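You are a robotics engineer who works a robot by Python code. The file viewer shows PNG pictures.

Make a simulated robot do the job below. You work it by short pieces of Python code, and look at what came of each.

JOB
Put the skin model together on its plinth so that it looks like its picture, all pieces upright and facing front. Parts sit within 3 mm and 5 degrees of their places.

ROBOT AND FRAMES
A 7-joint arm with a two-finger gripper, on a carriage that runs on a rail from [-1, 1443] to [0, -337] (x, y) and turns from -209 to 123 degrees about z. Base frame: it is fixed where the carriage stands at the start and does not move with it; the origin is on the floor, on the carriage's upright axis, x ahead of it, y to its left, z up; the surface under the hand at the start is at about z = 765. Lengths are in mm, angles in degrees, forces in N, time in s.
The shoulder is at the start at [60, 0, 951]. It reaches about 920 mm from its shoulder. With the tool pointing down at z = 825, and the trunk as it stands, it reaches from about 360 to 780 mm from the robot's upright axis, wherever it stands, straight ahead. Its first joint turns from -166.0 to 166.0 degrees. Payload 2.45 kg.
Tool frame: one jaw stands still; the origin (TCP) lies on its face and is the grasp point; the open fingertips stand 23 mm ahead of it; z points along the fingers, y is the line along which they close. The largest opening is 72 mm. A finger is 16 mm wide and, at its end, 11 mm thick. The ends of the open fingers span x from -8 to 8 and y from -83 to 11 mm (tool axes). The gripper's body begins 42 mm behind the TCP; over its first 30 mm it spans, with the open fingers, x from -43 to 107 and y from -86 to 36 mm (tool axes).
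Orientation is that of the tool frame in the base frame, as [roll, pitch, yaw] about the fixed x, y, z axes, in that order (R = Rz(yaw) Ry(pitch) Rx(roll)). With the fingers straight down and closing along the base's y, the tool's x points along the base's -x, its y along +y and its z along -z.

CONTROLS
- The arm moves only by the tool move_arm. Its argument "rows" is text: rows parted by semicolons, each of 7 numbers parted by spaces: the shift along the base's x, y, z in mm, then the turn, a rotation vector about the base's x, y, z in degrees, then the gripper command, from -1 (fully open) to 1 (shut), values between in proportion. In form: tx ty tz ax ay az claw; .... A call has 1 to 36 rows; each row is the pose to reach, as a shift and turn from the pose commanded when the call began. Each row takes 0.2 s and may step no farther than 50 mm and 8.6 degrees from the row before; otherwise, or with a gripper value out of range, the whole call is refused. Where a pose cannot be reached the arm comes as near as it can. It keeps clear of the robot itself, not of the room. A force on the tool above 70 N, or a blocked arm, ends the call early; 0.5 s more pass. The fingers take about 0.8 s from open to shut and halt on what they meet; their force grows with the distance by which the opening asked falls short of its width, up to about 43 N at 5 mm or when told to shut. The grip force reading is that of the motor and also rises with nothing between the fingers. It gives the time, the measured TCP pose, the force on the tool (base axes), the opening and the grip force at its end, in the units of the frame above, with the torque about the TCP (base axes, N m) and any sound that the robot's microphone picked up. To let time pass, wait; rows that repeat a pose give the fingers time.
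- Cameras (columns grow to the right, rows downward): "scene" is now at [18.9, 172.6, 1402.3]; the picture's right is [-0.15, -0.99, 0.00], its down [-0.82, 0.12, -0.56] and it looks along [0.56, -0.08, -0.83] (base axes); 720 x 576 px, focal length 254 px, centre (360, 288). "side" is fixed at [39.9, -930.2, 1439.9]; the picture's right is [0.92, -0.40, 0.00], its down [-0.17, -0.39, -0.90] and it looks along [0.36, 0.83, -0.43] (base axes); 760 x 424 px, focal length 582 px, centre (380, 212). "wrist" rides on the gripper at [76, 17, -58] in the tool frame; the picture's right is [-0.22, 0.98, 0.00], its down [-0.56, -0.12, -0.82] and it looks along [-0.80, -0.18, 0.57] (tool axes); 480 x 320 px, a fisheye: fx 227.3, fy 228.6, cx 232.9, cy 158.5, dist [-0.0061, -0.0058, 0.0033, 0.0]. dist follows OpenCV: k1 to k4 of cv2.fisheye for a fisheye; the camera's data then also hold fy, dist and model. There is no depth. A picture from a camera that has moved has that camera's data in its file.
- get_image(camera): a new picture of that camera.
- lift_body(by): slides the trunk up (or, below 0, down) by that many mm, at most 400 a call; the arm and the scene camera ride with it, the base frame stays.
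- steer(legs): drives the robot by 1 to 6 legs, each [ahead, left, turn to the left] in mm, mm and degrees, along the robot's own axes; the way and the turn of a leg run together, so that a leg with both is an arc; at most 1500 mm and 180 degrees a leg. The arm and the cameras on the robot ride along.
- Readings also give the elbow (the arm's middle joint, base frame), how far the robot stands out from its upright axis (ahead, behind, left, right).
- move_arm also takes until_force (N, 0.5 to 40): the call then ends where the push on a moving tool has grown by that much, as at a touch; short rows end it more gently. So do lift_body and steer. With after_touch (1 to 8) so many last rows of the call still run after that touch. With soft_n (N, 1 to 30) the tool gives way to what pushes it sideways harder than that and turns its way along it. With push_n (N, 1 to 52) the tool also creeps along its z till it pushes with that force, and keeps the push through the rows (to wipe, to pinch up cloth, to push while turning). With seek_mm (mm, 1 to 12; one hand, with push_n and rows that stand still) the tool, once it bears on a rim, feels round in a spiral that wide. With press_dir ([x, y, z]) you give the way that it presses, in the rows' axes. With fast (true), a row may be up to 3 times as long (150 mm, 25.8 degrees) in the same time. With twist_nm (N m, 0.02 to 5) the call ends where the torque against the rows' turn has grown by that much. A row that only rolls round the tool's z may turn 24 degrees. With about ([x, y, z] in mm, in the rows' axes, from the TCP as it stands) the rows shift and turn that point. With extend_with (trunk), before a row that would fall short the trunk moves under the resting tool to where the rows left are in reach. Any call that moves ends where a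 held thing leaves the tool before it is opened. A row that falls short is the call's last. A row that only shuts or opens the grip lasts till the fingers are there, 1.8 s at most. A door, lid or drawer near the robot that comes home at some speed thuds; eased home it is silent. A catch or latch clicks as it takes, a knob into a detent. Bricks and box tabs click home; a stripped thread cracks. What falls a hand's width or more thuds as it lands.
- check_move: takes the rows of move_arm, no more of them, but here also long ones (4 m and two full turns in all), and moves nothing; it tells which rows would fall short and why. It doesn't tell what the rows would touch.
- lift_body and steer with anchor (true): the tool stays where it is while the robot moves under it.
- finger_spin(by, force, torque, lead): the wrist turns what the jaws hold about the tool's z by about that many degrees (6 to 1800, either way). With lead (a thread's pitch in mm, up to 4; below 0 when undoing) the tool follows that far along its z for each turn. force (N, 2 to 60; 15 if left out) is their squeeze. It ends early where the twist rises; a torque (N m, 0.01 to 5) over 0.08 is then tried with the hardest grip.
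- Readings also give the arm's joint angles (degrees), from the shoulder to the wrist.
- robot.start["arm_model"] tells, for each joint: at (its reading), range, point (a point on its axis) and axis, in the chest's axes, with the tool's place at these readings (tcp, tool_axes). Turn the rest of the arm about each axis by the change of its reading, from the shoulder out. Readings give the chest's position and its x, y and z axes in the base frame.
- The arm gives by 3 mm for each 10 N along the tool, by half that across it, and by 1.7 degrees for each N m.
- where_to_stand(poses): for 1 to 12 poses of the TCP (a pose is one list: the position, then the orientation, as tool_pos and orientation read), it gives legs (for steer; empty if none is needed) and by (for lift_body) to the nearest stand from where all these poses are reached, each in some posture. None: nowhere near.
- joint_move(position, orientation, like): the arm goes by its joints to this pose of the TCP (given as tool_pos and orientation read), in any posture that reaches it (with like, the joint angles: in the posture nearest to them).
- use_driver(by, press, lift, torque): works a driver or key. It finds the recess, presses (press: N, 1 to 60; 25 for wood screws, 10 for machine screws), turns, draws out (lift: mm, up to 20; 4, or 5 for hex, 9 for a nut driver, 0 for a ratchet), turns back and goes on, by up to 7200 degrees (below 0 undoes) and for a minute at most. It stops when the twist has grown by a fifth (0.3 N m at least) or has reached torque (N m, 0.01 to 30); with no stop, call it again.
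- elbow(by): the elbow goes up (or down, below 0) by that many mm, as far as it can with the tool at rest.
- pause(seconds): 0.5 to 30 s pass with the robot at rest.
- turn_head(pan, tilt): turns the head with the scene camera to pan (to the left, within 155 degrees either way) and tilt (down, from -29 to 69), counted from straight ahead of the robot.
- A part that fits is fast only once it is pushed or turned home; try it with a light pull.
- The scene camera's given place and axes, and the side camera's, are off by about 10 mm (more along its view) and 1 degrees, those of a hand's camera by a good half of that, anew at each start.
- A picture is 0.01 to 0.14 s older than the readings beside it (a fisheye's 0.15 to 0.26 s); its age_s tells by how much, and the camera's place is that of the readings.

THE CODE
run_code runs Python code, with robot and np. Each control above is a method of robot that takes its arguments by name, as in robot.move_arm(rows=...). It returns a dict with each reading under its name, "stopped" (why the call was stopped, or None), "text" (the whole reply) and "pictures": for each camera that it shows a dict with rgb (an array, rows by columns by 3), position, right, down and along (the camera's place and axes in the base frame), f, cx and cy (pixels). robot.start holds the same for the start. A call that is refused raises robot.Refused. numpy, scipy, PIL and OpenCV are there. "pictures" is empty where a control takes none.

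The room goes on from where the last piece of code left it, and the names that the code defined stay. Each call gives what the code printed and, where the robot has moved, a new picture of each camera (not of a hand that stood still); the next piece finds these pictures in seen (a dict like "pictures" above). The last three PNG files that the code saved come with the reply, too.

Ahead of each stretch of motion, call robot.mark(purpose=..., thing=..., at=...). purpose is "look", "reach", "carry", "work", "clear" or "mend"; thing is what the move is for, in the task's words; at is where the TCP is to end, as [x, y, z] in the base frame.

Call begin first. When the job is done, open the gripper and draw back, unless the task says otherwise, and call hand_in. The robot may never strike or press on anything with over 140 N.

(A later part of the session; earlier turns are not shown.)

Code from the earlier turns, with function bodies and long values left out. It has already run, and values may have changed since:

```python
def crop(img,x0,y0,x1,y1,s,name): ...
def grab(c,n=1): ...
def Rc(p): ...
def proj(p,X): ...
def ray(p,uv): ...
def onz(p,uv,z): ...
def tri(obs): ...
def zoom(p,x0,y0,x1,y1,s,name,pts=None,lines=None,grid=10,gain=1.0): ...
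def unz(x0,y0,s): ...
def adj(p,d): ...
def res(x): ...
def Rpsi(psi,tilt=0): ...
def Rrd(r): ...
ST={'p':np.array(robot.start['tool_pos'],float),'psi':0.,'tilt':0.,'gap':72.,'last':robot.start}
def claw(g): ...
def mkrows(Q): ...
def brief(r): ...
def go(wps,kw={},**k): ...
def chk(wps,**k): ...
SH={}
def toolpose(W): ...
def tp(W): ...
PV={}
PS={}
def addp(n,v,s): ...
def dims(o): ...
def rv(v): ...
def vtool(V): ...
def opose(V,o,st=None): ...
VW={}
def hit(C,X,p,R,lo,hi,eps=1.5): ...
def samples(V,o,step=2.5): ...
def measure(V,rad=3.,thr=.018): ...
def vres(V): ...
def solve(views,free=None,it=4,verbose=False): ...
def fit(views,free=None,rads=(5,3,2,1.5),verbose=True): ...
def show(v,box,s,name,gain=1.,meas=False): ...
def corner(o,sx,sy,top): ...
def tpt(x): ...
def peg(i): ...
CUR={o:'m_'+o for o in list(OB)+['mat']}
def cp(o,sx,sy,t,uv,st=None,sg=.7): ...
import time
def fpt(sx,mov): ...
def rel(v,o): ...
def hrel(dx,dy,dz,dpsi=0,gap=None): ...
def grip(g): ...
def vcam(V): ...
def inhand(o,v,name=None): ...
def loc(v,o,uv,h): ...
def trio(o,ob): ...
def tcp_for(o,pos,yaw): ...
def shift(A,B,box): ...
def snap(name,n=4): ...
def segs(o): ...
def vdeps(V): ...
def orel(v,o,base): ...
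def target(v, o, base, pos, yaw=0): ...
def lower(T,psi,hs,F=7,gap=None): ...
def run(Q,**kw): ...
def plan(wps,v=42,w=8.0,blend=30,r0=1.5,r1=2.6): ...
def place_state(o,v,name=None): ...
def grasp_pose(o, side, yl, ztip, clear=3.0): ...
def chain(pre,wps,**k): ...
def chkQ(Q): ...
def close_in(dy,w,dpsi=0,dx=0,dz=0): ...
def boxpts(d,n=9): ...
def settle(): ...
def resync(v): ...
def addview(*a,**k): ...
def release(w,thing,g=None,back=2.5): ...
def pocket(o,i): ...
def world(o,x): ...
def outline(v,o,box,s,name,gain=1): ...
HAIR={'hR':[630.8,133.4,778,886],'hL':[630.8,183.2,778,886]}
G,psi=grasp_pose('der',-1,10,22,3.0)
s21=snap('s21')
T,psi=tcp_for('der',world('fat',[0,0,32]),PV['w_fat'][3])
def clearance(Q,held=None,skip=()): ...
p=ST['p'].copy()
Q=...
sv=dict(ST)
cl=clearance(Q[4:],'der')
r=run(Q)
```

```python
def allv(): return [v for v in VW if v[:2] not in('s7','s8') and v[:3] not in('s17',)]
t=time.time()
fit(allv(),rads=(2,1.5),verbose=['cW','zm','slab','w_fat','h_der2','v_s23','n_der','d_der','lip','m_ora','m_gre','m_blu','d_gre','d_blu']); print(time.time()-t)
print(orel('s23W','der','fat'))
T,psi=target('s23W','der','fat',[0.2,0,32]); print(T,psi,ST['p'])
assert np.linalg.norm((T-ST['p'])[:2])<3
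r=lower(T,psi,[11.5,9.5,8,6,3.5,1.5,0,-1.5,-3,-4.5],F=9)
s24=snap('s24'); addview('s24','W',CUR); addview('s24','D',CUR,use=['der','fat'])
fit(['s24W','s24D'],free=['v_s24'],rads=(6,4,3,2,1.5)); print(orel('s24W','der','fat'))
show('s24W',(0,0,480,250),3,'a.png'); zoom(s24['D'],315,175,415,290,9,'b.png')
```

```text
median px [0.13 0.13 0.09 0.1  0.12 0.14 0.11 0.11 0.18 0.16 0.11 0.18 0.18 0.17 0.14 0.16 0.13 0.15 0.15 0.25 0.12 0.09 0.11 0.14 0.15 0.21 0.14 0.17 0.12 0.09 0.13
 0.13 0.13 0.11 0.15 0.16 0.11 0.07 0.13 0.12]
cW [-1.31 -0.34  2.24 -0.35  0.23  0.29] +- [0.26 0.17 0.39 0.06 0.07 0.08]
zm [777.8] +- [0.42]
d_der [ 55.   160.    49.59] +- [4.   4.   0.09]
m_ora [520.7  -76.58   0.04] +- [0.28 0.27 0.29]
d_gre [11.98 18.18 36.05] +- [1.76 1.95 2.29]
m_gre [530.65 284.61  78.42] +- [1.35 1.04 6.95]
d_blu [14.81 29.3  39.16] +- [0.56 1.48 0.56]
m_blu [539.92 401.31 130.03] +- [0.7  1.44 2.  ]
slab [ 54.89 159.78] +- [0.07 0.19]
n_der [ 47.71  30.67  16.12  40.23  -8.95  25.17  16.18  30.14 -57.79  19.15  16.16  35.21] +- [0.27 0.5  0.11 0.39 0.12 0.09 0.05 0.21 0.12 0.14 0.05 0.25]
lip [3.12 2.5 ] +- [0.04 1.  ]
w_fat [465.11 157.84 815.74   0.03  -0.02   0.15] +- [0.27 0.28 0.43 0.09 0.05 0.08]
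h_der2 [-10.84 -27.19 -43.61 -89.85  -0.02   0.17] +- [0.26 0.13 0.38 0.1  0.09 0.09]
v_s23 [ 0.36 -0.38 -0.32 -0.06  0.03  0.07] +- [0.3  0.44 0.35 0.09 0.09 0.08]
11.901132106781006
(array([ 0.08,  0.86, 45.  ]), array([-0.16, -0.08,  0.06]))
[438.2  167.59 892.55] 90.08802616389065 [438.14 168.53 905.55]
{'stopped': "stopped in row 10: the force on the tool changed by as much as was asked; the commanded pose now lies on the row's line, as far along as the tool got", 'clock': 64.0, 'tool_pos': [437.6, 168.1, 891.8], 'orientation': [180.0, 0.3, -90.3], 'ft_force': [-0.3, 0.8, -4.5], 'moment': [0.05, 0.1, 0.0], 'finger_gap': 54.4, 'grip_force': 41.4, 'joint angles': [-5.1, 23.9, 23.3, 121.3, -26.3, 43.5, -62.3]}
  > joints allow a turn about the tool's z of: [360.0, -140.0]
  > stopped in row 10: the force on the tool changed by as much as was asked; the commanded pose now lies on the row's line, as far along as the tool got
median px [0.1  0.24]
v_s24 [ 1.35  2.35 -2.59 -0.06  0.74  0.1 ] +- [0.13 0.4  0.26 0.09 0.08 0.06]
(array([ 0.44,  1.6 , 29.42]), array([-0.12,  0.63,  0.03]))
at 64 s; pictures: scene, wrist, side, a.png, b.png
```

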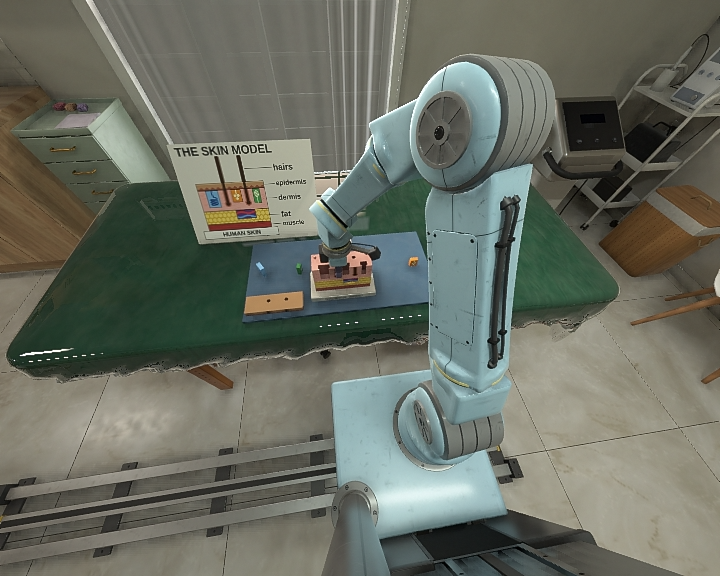

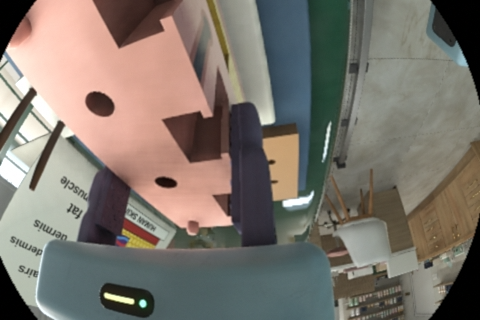

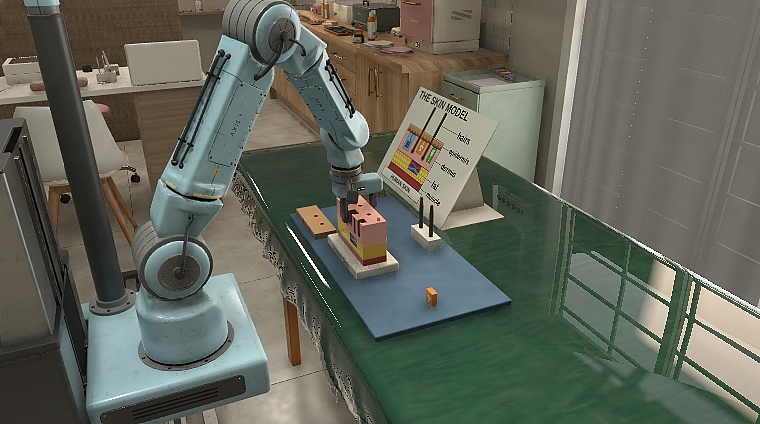

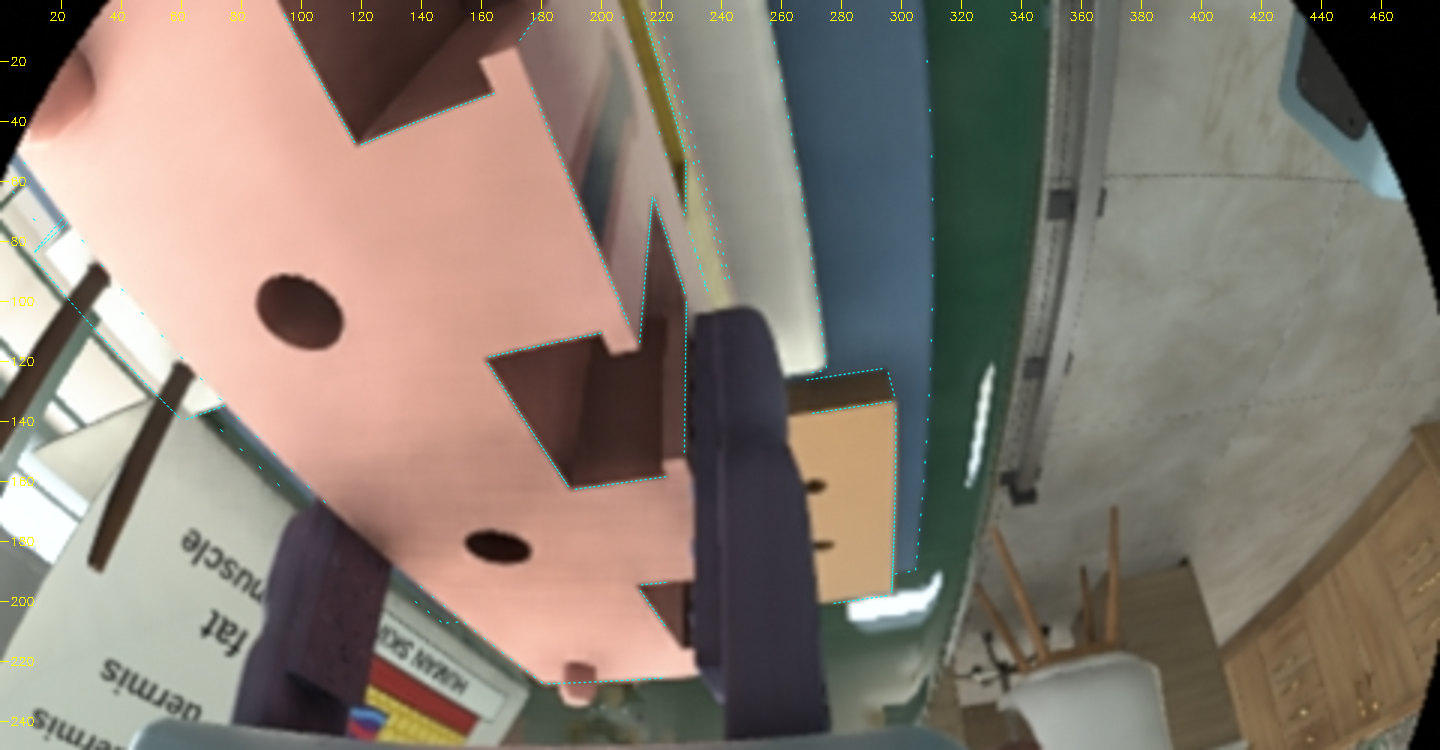

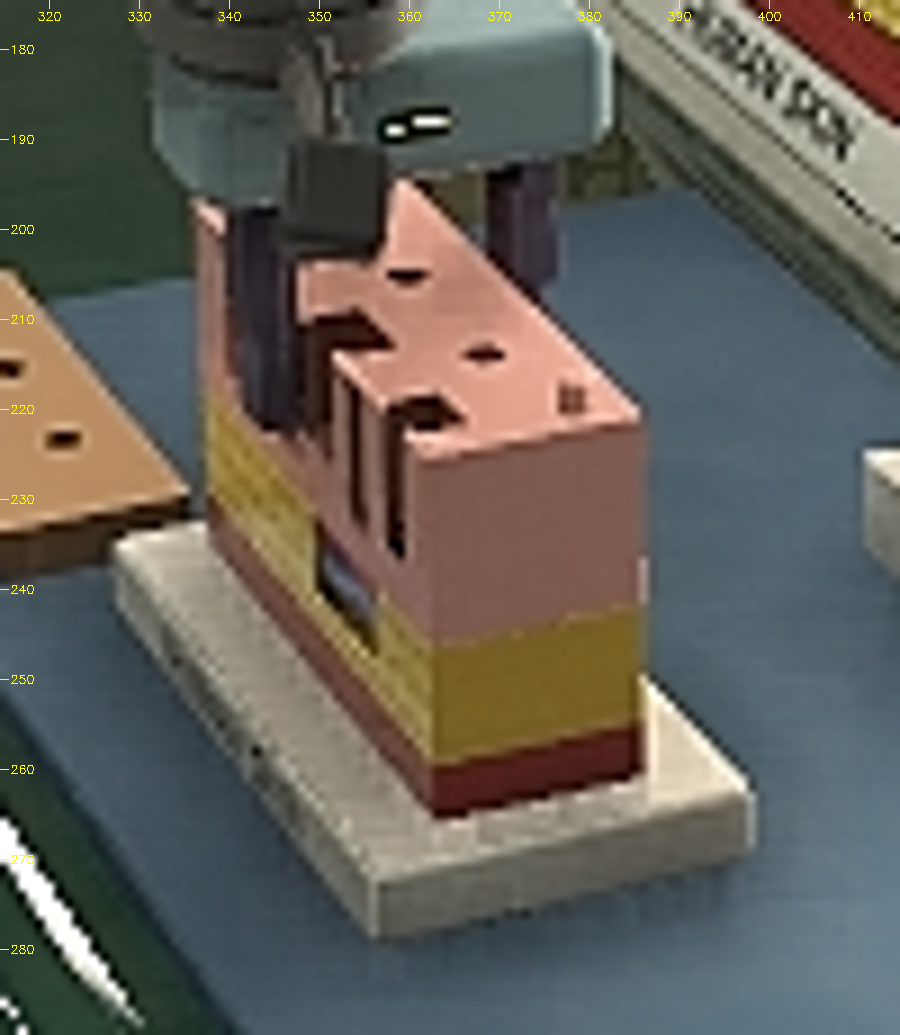

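```python
PV['v_s24'][:]=PV['v_s23']; VW['s24W']['use']=[o for o in CUR if o not in('fat','mus','ves')]
fit(['s24W','s24D'],free=['v_s24'],rads=(2,1.5,1.5)); print(orel('s24W','der','fat'))
resync('s24W'); place_state('der','s24W'); PV['w_der'][2]=PV['w_fat'][2]+32
release(55,'dermis layer')
G,psi=grasp_pose('ora',-1,0,dims('ora')[2]-7.5,4.5); print(G,psi)
p=ST['p'].copy()
Q=plan([[p[0],p[1],947,ST['psi'],66],[G[0],G[1],935,psi,24],[*G,psi,24]],v=[28,42,26],blend=[(14,35),(60,60)])
cl=clearance(Q); chkQ(Q)
robot.mark(purpose='reach',thing='orange gland insert',at=[float(v) for v in G])
r=run(Q); assert not r['stopped']; settle()
s25=snap('s25'); addview('s25','W',CUR,use=[o for o in CUR if o!='ves']); addview('s25','D',CUR,use=['mus','fat','der']); addview('s25','S',CUR,use=['mus','fat','der'])
fit(['s25W'],free=['v_s25'],rads=(5,3,2,1.5),verbose=False)
fit(allv(),rads=(2,1.5),verbose=['cW','zm','w_mus','w_fat','w_der','v_s25','d_ora','m_ora'])
print(rel('s25W','ora'))
show('s25W',(0,0,480,250),3,'a.png'); zoom(s25['S'],300,240,390,310,12,'c.png')
```

```text
median px [0.1  0.16]
v_s24 [ 0.26 -0.05 -0.35 -0.03 -0.    0.04] +- [0.17 0.38 0.25 0.08 0.07 0.06]
(array([-0.11, -0.8 , 32.  ]), array([-0.19, -0.11,  0.05]))
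{'stopped': None, 'clock': 65.6, 'tool_pos': [435.2, 168.7, 892.6], 'orientation': [179.8, 0.2, -89.9], 'ft_force': [-0.9, -0.6, 0.5], 'moment': [-0.01, 0.04, 0.0], 'finger_gap': 65.5, 'grip_force': 0.0, 'joint angles': [-5.0, 23.7, 23.6, 121.5, -26.2, 43.7, -62.8]}
  > joints allow a turn about the tool's z of: [360.0, -140.0]
[510.28 -76.59 822.75] 90.0436905504531
{'fat': (22.6, 'fix', 0.0), 'der': (2.1, 'fix', 0.0), 'ves': (21.9, 'fix', 0.0), 'ora': (4.5, 'fix', 14.0)}
14 rows every row is in reach
{'stopped': None, 'clock': 68.7, 'tool_pos': [510.2, -77.7, 822.5], 'orientation': [179.9, 0.2, -89.5], 'ft_force': [0.3, 0.6, 0.0], 'moment': [-0.01, 0.01, -0.02], 'finger_gap': 25.8, 'grip_force': 0.1, 'joint angles': [21.4, 35.3, 15.4, 115.2, -26.1, 36.7, -94.2]}
  > joints allow a turn about the tool's z of: [360.0, -100.0]
median px [0.14 0.14 0.09 0.1  0.12 0.15 0.11 0.12 0.19 0.16 0.11 0.18 0.19 0.18 0.16 0.16 0.13 0.15 0.15 0.23 0.12 0.1  0.12 0.14 0.14 0.21 0.14 0.16 0.12 0.09 0.13
 0.13 0.14 0.11 0.16 0.15 0.11 0.07 0.13 0.12 0.09 0.15 0.14 0.12 0.16]
cW [-1.31 -0.33  2.19 -0.35  0.25  0.29] +- [0.25 0.16 0.39 0.06 0.07 0.08]
zm [777.81] +- [0.41]
d_ora [11.82 23.81 29.49] +- [0.07 0.09 0.11]
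m_ora [520.64 -76.53  -0.15] +- [0.27 0.26 0.27]
w_mus [465.5  157.78 800.13  -0.2   -0.02   0.01] +- [0.26 0.28 0.42 0.11 0.08 0.09]
w_fat [465.08 157.81 815.75   0.    -0.01   0.14] +- [0.26 0.27 0.41 0.09 0.05 0.08]
w_der [465.56 157.23 847.77  -0.1   -0.    -0.  ] +- [0.33 0.42 0.48 0.18 0.09 0.1 ]
v_s25 [ 0.97 -0.32  0.26 -0.05  0.11 -0.14] +- [0.29 0.33 0.29 0.08 0.08 0.07]
(array([  0.76,  -9.37, -45.56]), array([-90.4 ,   0.13,  -0.15]))
at 69 s; pictures: scene, wrist, side, a.png, c.png
```

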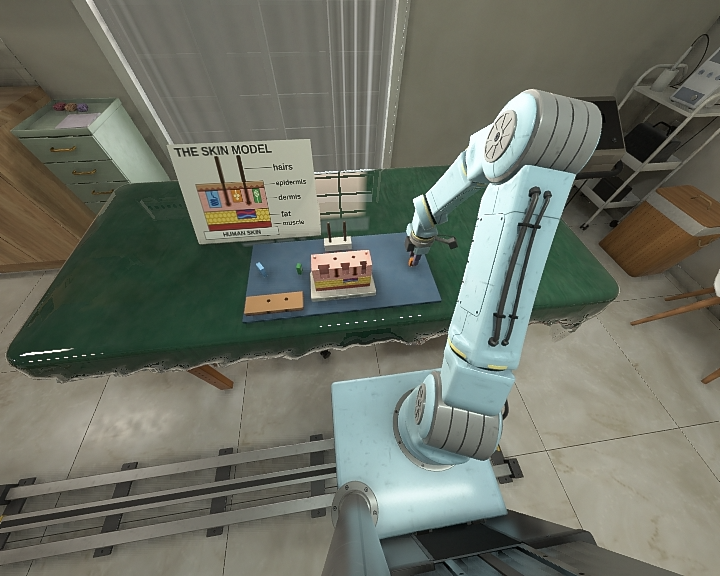

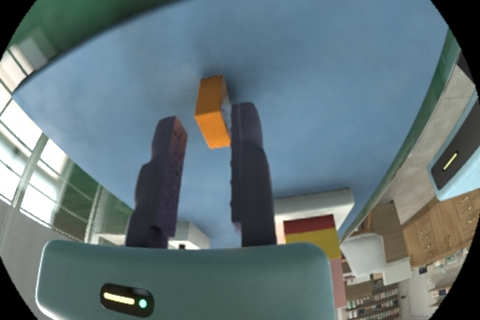

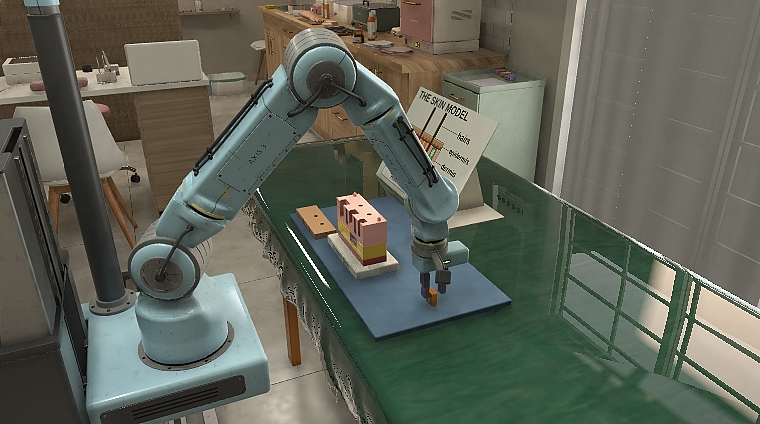

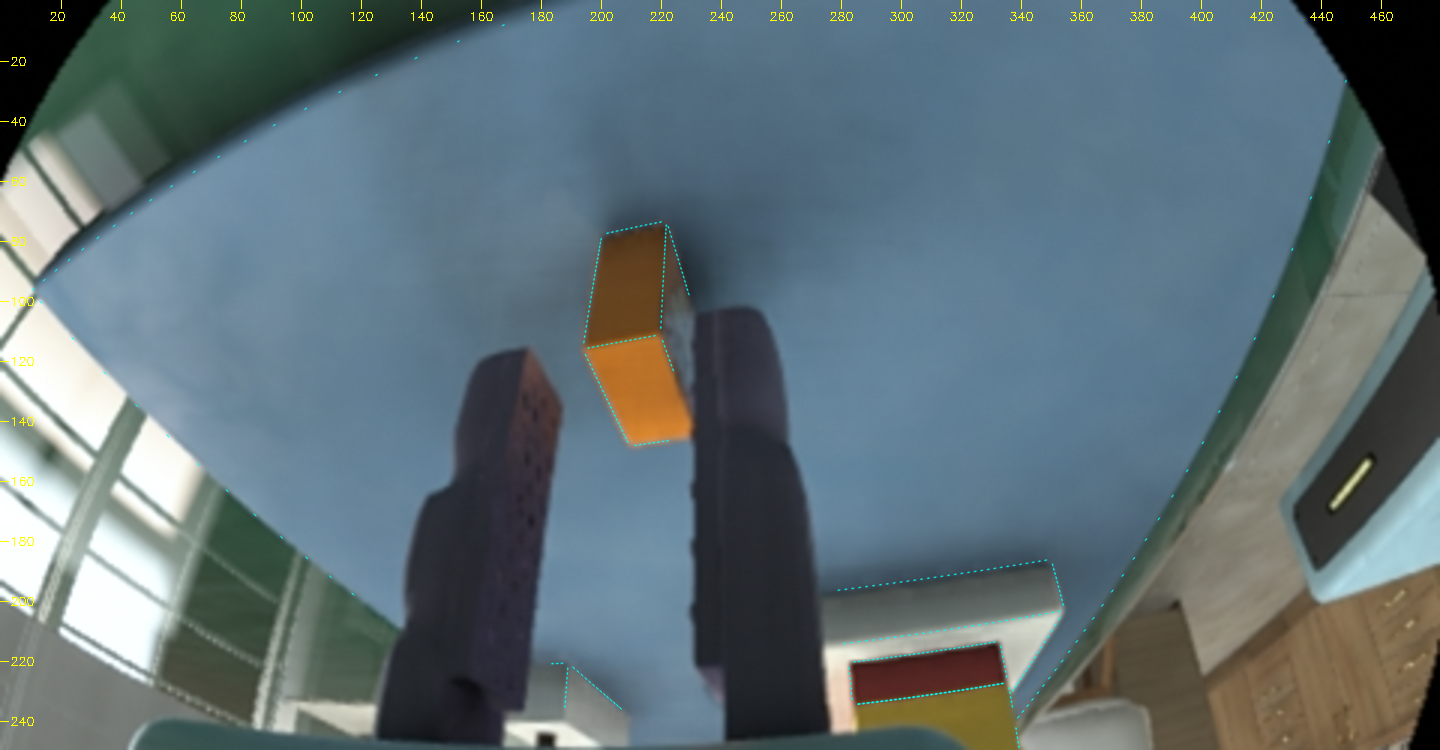

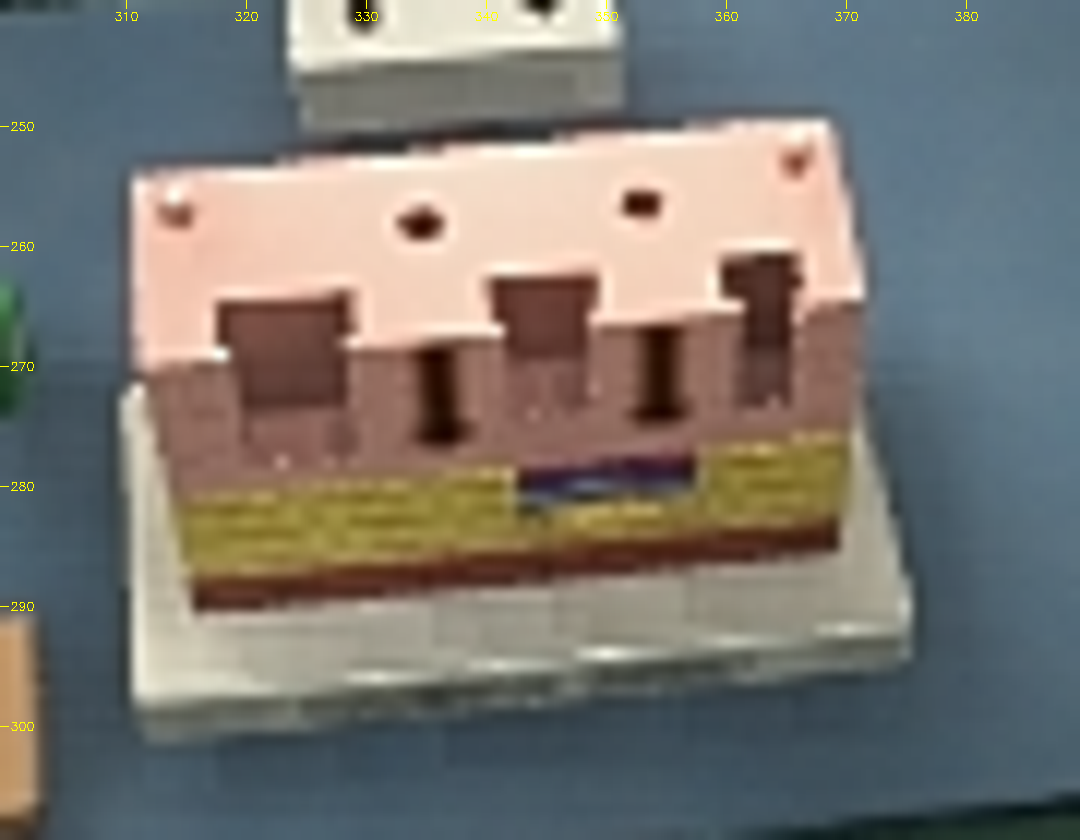

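```python
INS=('ves',)
def usable(): return [o for o in CUR if o not in INS]
def pick_insert(o,v,shot,overlap=7.5):
    resync(v); t,e=rel(v,o); H=dims(o)[2]
    r=close_in(t[1]+5.9,12,e[0]+90,dx=t[0],dz=t[2]+H+22.8-overlap); assert 8<r['finger_gap']<14
    snap(shot); addp('h_'+o,[0,-5.6,overlap-22.8-H,-90,-.5,0],[2,.4,1,.3,1,.3]); CUR[o]='h_'+o
    addview(shot,'W',CUR,use=[k for k in usable() if k!=o]); PV['v_'+shot][:]=PV['v_'+VW[v]['shot']]; fit([shot+'W'],free=['v_'+shot],rads=(4,3,2,1.5))
    zh=PV['zm'][0]-vtool(VW[shot+'W'])[0][2]; print('zh',zh,'expected',PV['h_'+o][2])
    addp('h_'+o,[0,-5.6,zh,-90,-.5,-.1],[2,.4,.15,.3,1,.3])
def carry_insert(o,i,thing,via=None):
    T,psi=tcp_for(o,world('der',pocket('der',i)),PV['w_der'][3]); print(T,psi)
    p=ST['p']
    Q=plan([[p[0],p[1],T[2]+26,ST['psi']+(psi-ST['psi'])*.0,0],[T[0],T[1],T[2]+26,psi,0],[T[0],T[1],T[2]+4.5,psi,0]],v=[28,36,12],blend=[(via or 70,50),(30,10)])
    cl=clearance(Q[:-3],o); assert min(v[0] for v in cl.values())>8
    robot.mark(purpose='carry',thing=thing,at=[float(T[0]),float(T[1]),float(T[2]-dims(o)[2]+9)])
    r=run(Q); assert not r['stopped']; settle()
def hover_fit(o,i,shot):
    snap(shot); addview(shot,'W',CUR,use=[k for k in usable() if k not in('fat','mus')]); addview(shot,'D',CUR,use=[o,'der']); addview(shot,'S',CUR,use=[o,'der'])
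    fit([shot+'W'],free=['v_'+shot,CUR[o]],rads=(5,3,2,1.5),verbose=False); print(orel(shot+'W',o,'der'))
    fit(allv(),rads=(2,1.5),verbose=['w_der','v_'+shot,CUR[o],'d_'+o,'n_der']); print(orel(shot+'W',o,'der'),pocket('der',i))
    show(shot+'W',(0,0,480,250),3,'a.png'); show(shot+'W',(170,40,270,160),8,'b.png',gain=1.2); zoom(SH[shot]['W'],170,40,270,160,8,'c.png',gain=1.2)
pick_insert('ora','s25W','s26')
carry_insert('ora',1,'orange gland insert')
hover_fit('ora',1,'s27')
```

```text
{'stopped': None, 'clock': 70.4, 'tool_pos': [513.9, -77.3, 821.3], 'orientation': [179.9, 0.2, -90.3], 'ft_force': [0.0, 0.8, -0.2], 'moment': [-0.02, 0.01, 0.01], 'finger_gap': 10.9, 'grip_force': 42.7, 'joint angles': [21.1, 35.7, 15.2, 114.6, -26.0, 37.0, -93.7]}
  > joints allow a turn about the tool's z of: [360.0, -100.0]
median px [0.11]
v_s26 [ 0.19  0.72  1.19 -0.1   0.03  0.  ] +- [0.38 0.26 0.29 0.11 0.08 0.12]
zh -44.77344003888345 expected -44.7877617610782
[441.74 148.36 942.16] 89.89626903979212
{'der': (21.7, 'held', 12.0)}
{'stopped': None, 'clock': 73.6, 'tool_pos': [439.8, 148.2, 946.1], 'orientation': [179.9, 0.2, -90.3], 'ft_force': [0.2, 0.0, -0.3], 'moment': [-0.01, 0.01, -0.04], 'finger_gap': 10.9, 'grip_force': 42.6, 'joint angles': [0.7, 18.2, 26.6, 118.4, -25.0, 53.3, -71.5]}
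  > joints allow a turn about the tool's z of: [360.0, -130.0]
(array([-19.09,  -7.56,  53.  ]), array([-0.23, -0.12,  0.33]))
median px [0.14 0.14 0.09 0.1  0.12 0.14 0.11 0.12 0.2  0.17 0.11 0.19 0.18 0.18 0.16 0.17 0.13 0.15 0.16 0.23 0.12 0.11 0.12 0.14 0.14 0.2  0.14 0.16 0.12 0.09 0.12
 0.13 0.14 0.11 0.16 0.16 0.12 0.07 0.13 0.13 0.1  0.15 0.14 0.12 0.17 0.11 0.1  0.1  0.15]
d_ora [11.85 23.81 29.49] +- [0.07 0.09 0.11]
n_der [ 47.74  30.68  16.15  40.25  -8.92  25.19  16.19  30.17 -57.77  19.14  16.16  35.23] +- [0.23 0.41 0.1  0.38 0.11 0.08 0.05 0.19 0.12 0.14 0.04 0.25]
w_der [465.53 157.08 847.74  -0.08   0.01   0.01] +- [0.27 0.33 0.4  0.11 0.08 0.09]
h_ora [  0.2   -5.61 -44.76 -90.07  -0.21  -0.16] +- [0.33 0.17 0.15 0.29 0.39 0.26]
v_s27 [ 0.33  0.62 -0.12 -0.02 -0.11  0.01] +- [0.27 0.34 0.29 0.08 0.06 0.07]
(array([-19.1 ,  -7.62,  53.07]), array([-0.25, -0.17,  0.33])) [-18.2   -8.92  49.63]
at 74 s; pictures: scene, wrist, side, a.png, b.png, c.png
```

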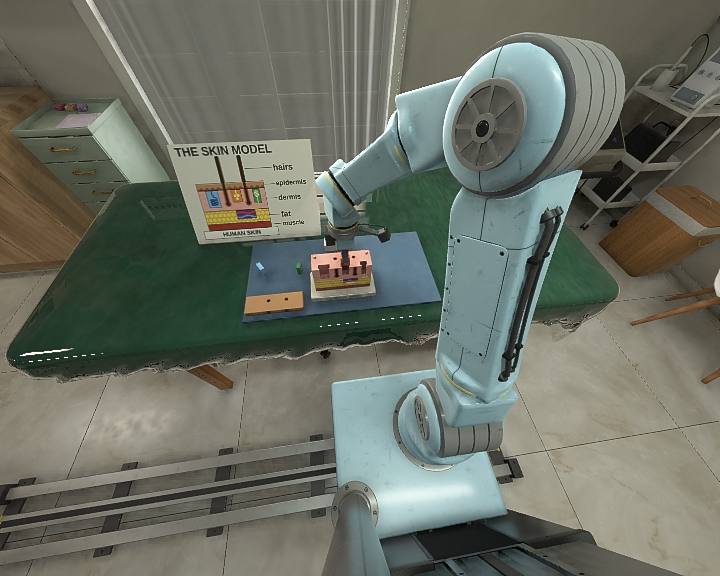

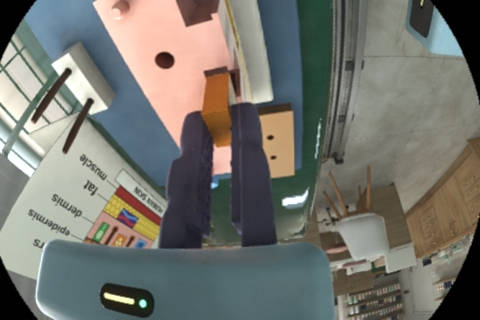

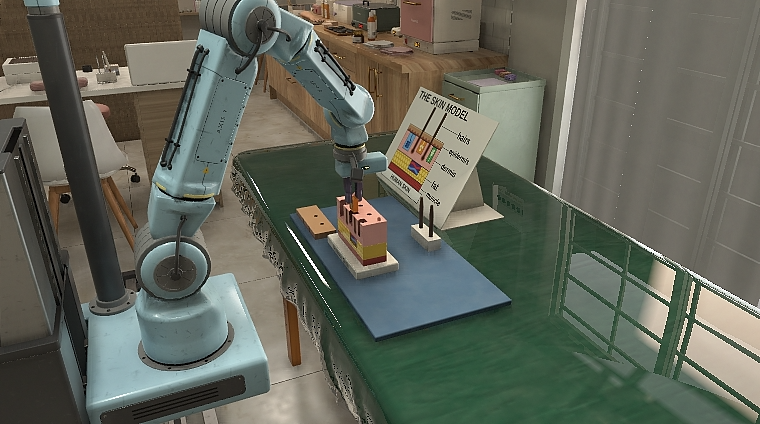

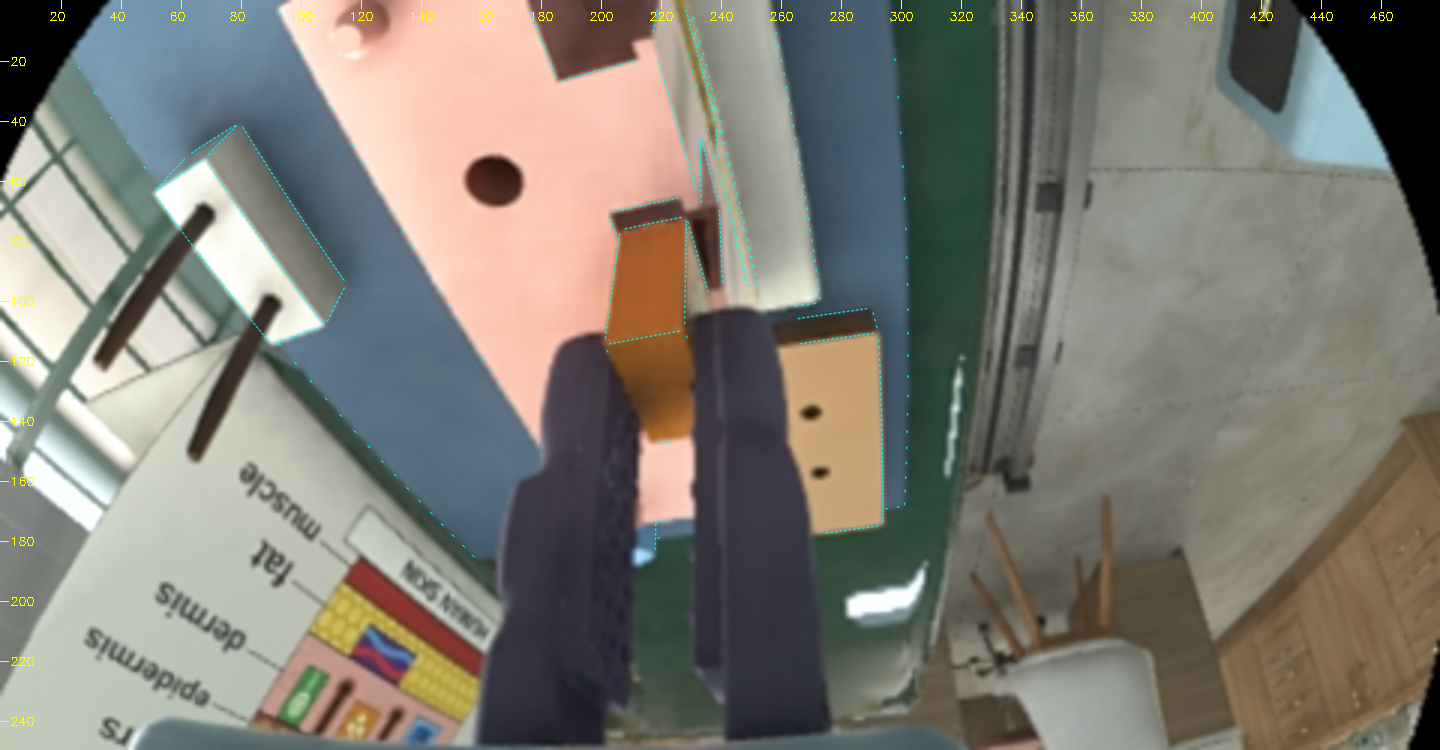

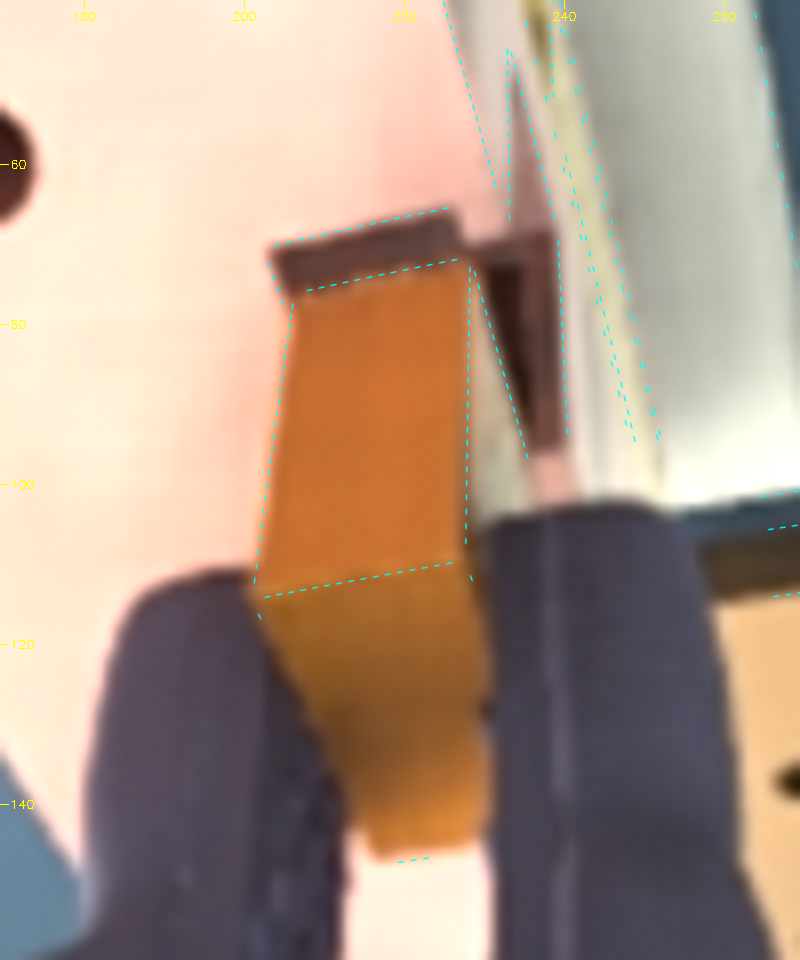

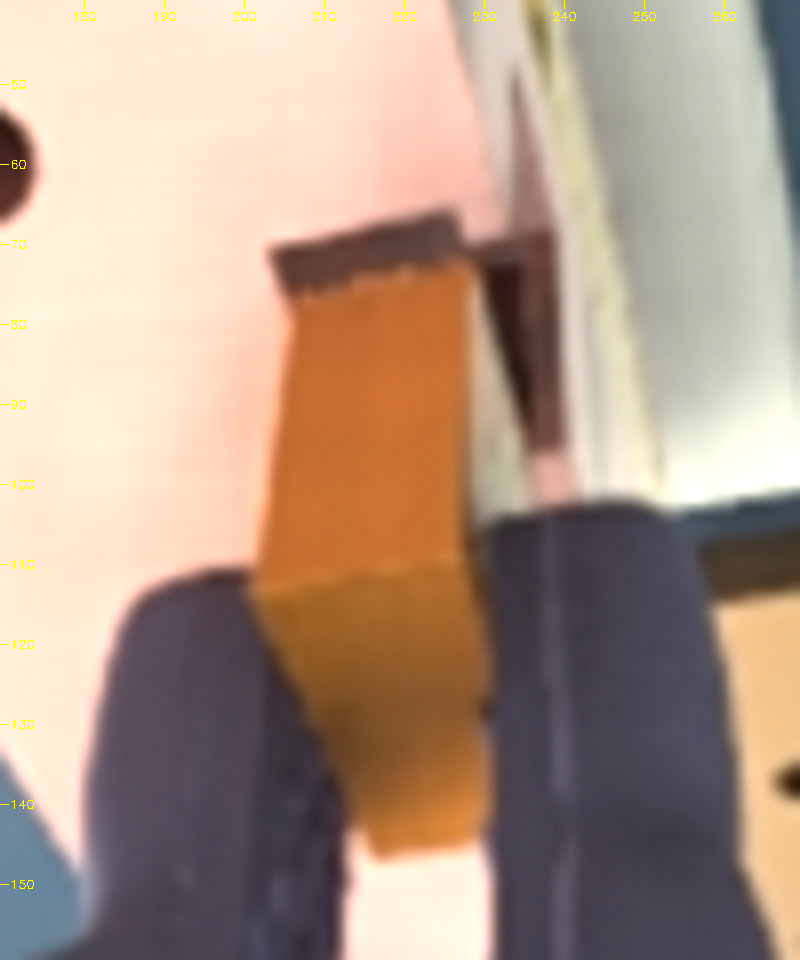

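```python
def insert(o,i,v,shot,dx=0,dy=0):
    pk=pocket('der',i); T,psi=target(v,o,'der',[-18.15+dx,pk[1]+dy,pk[2]],0); h0=ST['p'][2]-T[2]; print(T,psi,ST['p'],h0)
    dep=-PV[CUR[o]][2]-22.8-1.3
    hs=[h0-.4,h0-1.0,h0-1.8,.5,-1,-3]+list(np.linspace(-3,-dep,int(np.ceil((dep-3)/4))+1)[1:])
    r=lower(T,psi,hs,F=4)
    snap(shot); addview(shot,'W',CUR,use=[k for k in usable() if k not in('fat','mus',o)]); PV['v_'+shot][:]=PV['v_'+VW[v]['shot']]; PS['v_'+shot][2]=3
    fit([shot+'W'],free=['v_'+shot],rads=(5,3,2,1.5)); print(orel(shot+'W',o,'der'))
    zoom(SH[shot]['W'],170,40,270,160,8,'c.png',gain=1.2)
    return r
r=insert('ora',1,'s27W','s28')
```

```text
[442.69 147.04 943.22] 90.15029887152889 [441.74 148.36 946.66] 3.4382495981327565
{'stopped': None, 'clock': 76.7, 'tool_pos': [441.8, 147.0, 921.4], 'orientation': [179.8, 0.1, -89.7], 'ft_force': [-0.3, 0.0, 0.0], 'moment': [0.03, -0.03, 0.01], 'finger_gap': 10.9, 'grip_force': 43.1, 'joint angles': [0.0, 20.4, 25.8, 120.1, -25.6, 49.0, -69.3]}
  > joints allow a turn about the tool's z of: [360.0, -130.0]
median px [0.14]
v_s28 [-0.34  0.99  3.65 -0.05 -0.08 -0.08] +- [0.06 0.08 0.11 0.05 0.03 0.04]
(array([-18.49,  -8.55,  32.89]), array([ 0.13, -0.09,  0.25]))
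at 77 s; pictures: scene, wrist, side, c.png
```

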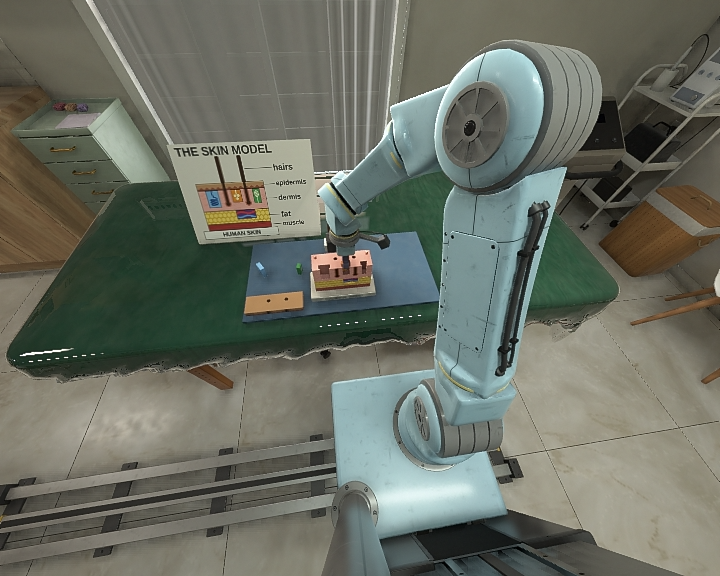

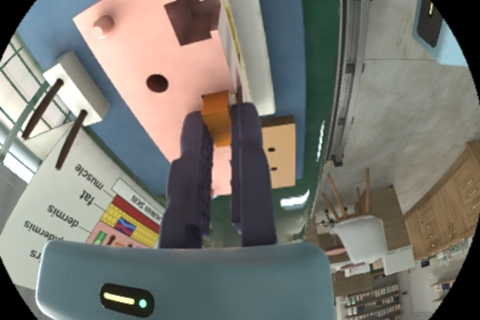

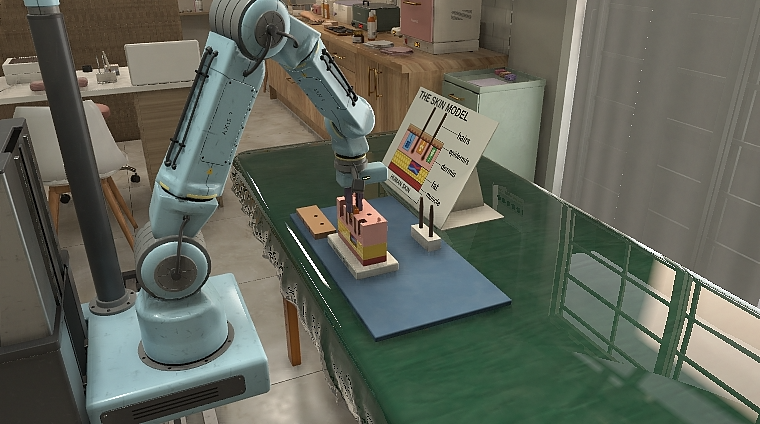

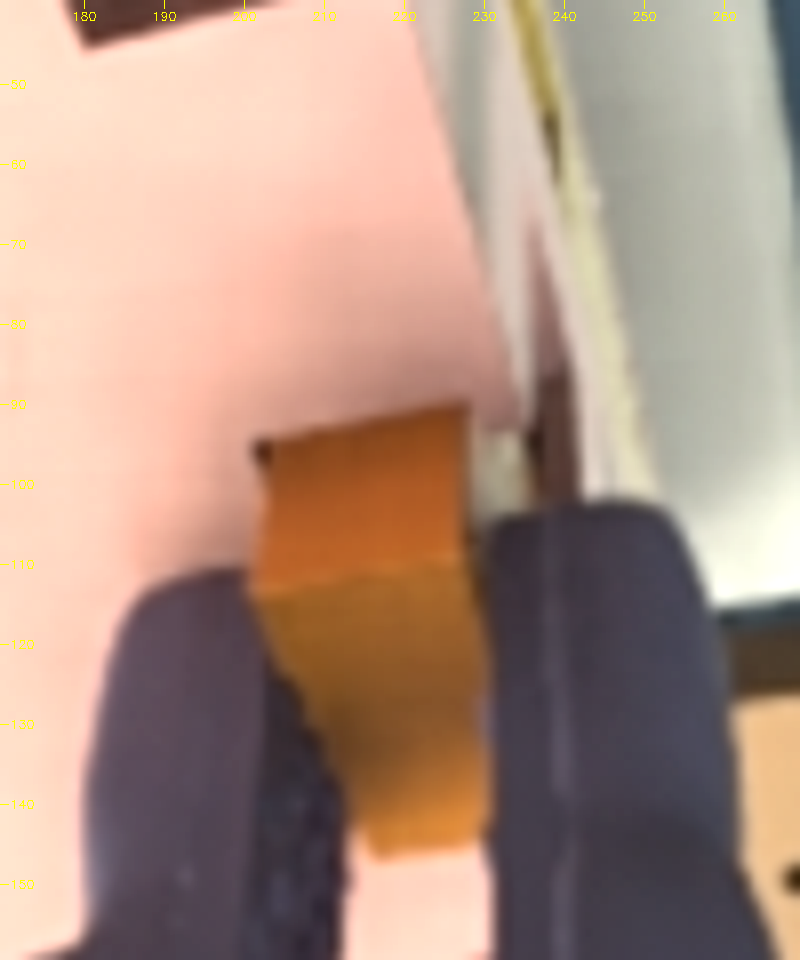

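```python
def drop_insert(o,i,thing,shot):
    global INS
    release(12,thing,g=22,back=2)
    x=world('der',pocket('der',i)-[0,0,PV['n_der'][4*i+3]-.2]); addp('w_'+o,[*x,PV['w_der'][3],0,0],[1,1,3,1,1,1]); CUR[o]='w_'+o; INS=INS+(o,)
    s=snap(shot); addview(shot,'W',CUR,use=[k for k in usable() if k not in('fat','mus')])
    fit([shot+'W'],free=['v_'+shot],rads=(5,3,2,1.5))
    outline(shot+'W',[o],(170,40,270,160),8,'a.png',1.2); zoom(s['D'],325,180,400,270,11,'b.png',gain=1.2); zoom(s['S'],300,240,390,310,12,'c.png',gain=1.2)
drop_insert('ora',1,'orange gland insert','s29')
addp('d_gre',[11.85,17.75,34.5],[.1,.3,.4]); addp('d_blu',[11.85,29.6,39.5],[.1,.5,.5])
fit(allv(),rads=(2,1.5),verbose=['m_gre','m_blu','d_gre','d_blu'])
G,psi=grasp_pose('gre',-1,0,dims('gre')[2]-7,6.5); print(G,psi)
p=ST['p'].copy()
Q=plan([[p[0],p[1],950,ST['psi'],22],[G[0],G[1],945,psi,28],[*G,psi,28]],v=[28,42,26],blend=[(12,30),(30,40)])
cl=clearance(Q); chkQ(Q)
```

```text
{'stopped': None, 'clock': 77.8, 'tool_pos': [439.6, 148.4, 923.5], 'orientation': [179.8, 0.1, -89.7], 'ft_force': [0.1, -0.2, 0.9], 'moment': [-0.02, -0.01, -0.01], 'finger_gap': 21.7, 'grip_force': 0.0, 'joint angles': [0.0, 20.0, 25.9, 120.5, -25.4, 48.9, -69.2]}
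  > joints allow a turn about the tool's z of: [360.0, -130.0]
median px [0.15]
v_s29 [ 1.09  0.06 -0.86 -0.1  -0.09 -0.15] +- [0.06 0.07 0.11 0.05 0.03 0.04]
median px [0.14 0.14 0.09 0.1  0.12 0.14 0.11 0.12 0.2  0.16 0.11 0.18 0.19 0.18 0.15 0.16 0.13 0.15 0.16 0.23 0.12 0.11 0.12 0.14 0.14 0.2  0.13 0.16 0.12 0.09 0.13
 0.14 0.14 0.12 0.16 0.15 0.12 0.07 0.13 0.13 0.1  0.15 0.13 0.13 0.16 0.1  0.11 0.13 0.17 0.09 0.1 ]
d_gre [11.85 17.77 34.53] +- [0.1  0.29 0.39]
m_gre [530.88 284.79  76.79] +- [0.84 1.01 6.65]
d_blu [11.86 29.58 39.46] +- [0.1  0.47 0.38]
m_blu [539.37 400.33 122.99] +- [0.6  1.15 1.55]
[528.04 272.69 828.21] 166.7916670030378
{'der': (2.5, 'ring', 17.0), 'ora': (4.2, 'fix', 0.0), 'fat': (26.1, 'body', 17.0), 'gre': (6.5, 'fix', 17.0), 'hL': (25.6, 'cam', 17.0), 'plinth': (11.6, 'fix', 17.0), 'mus': (33.4, 'fix', 16.25)}
17 rows every row is in reach
at 78 s; pictures: scene, wrist, side, a.png, b.png, c.png
```

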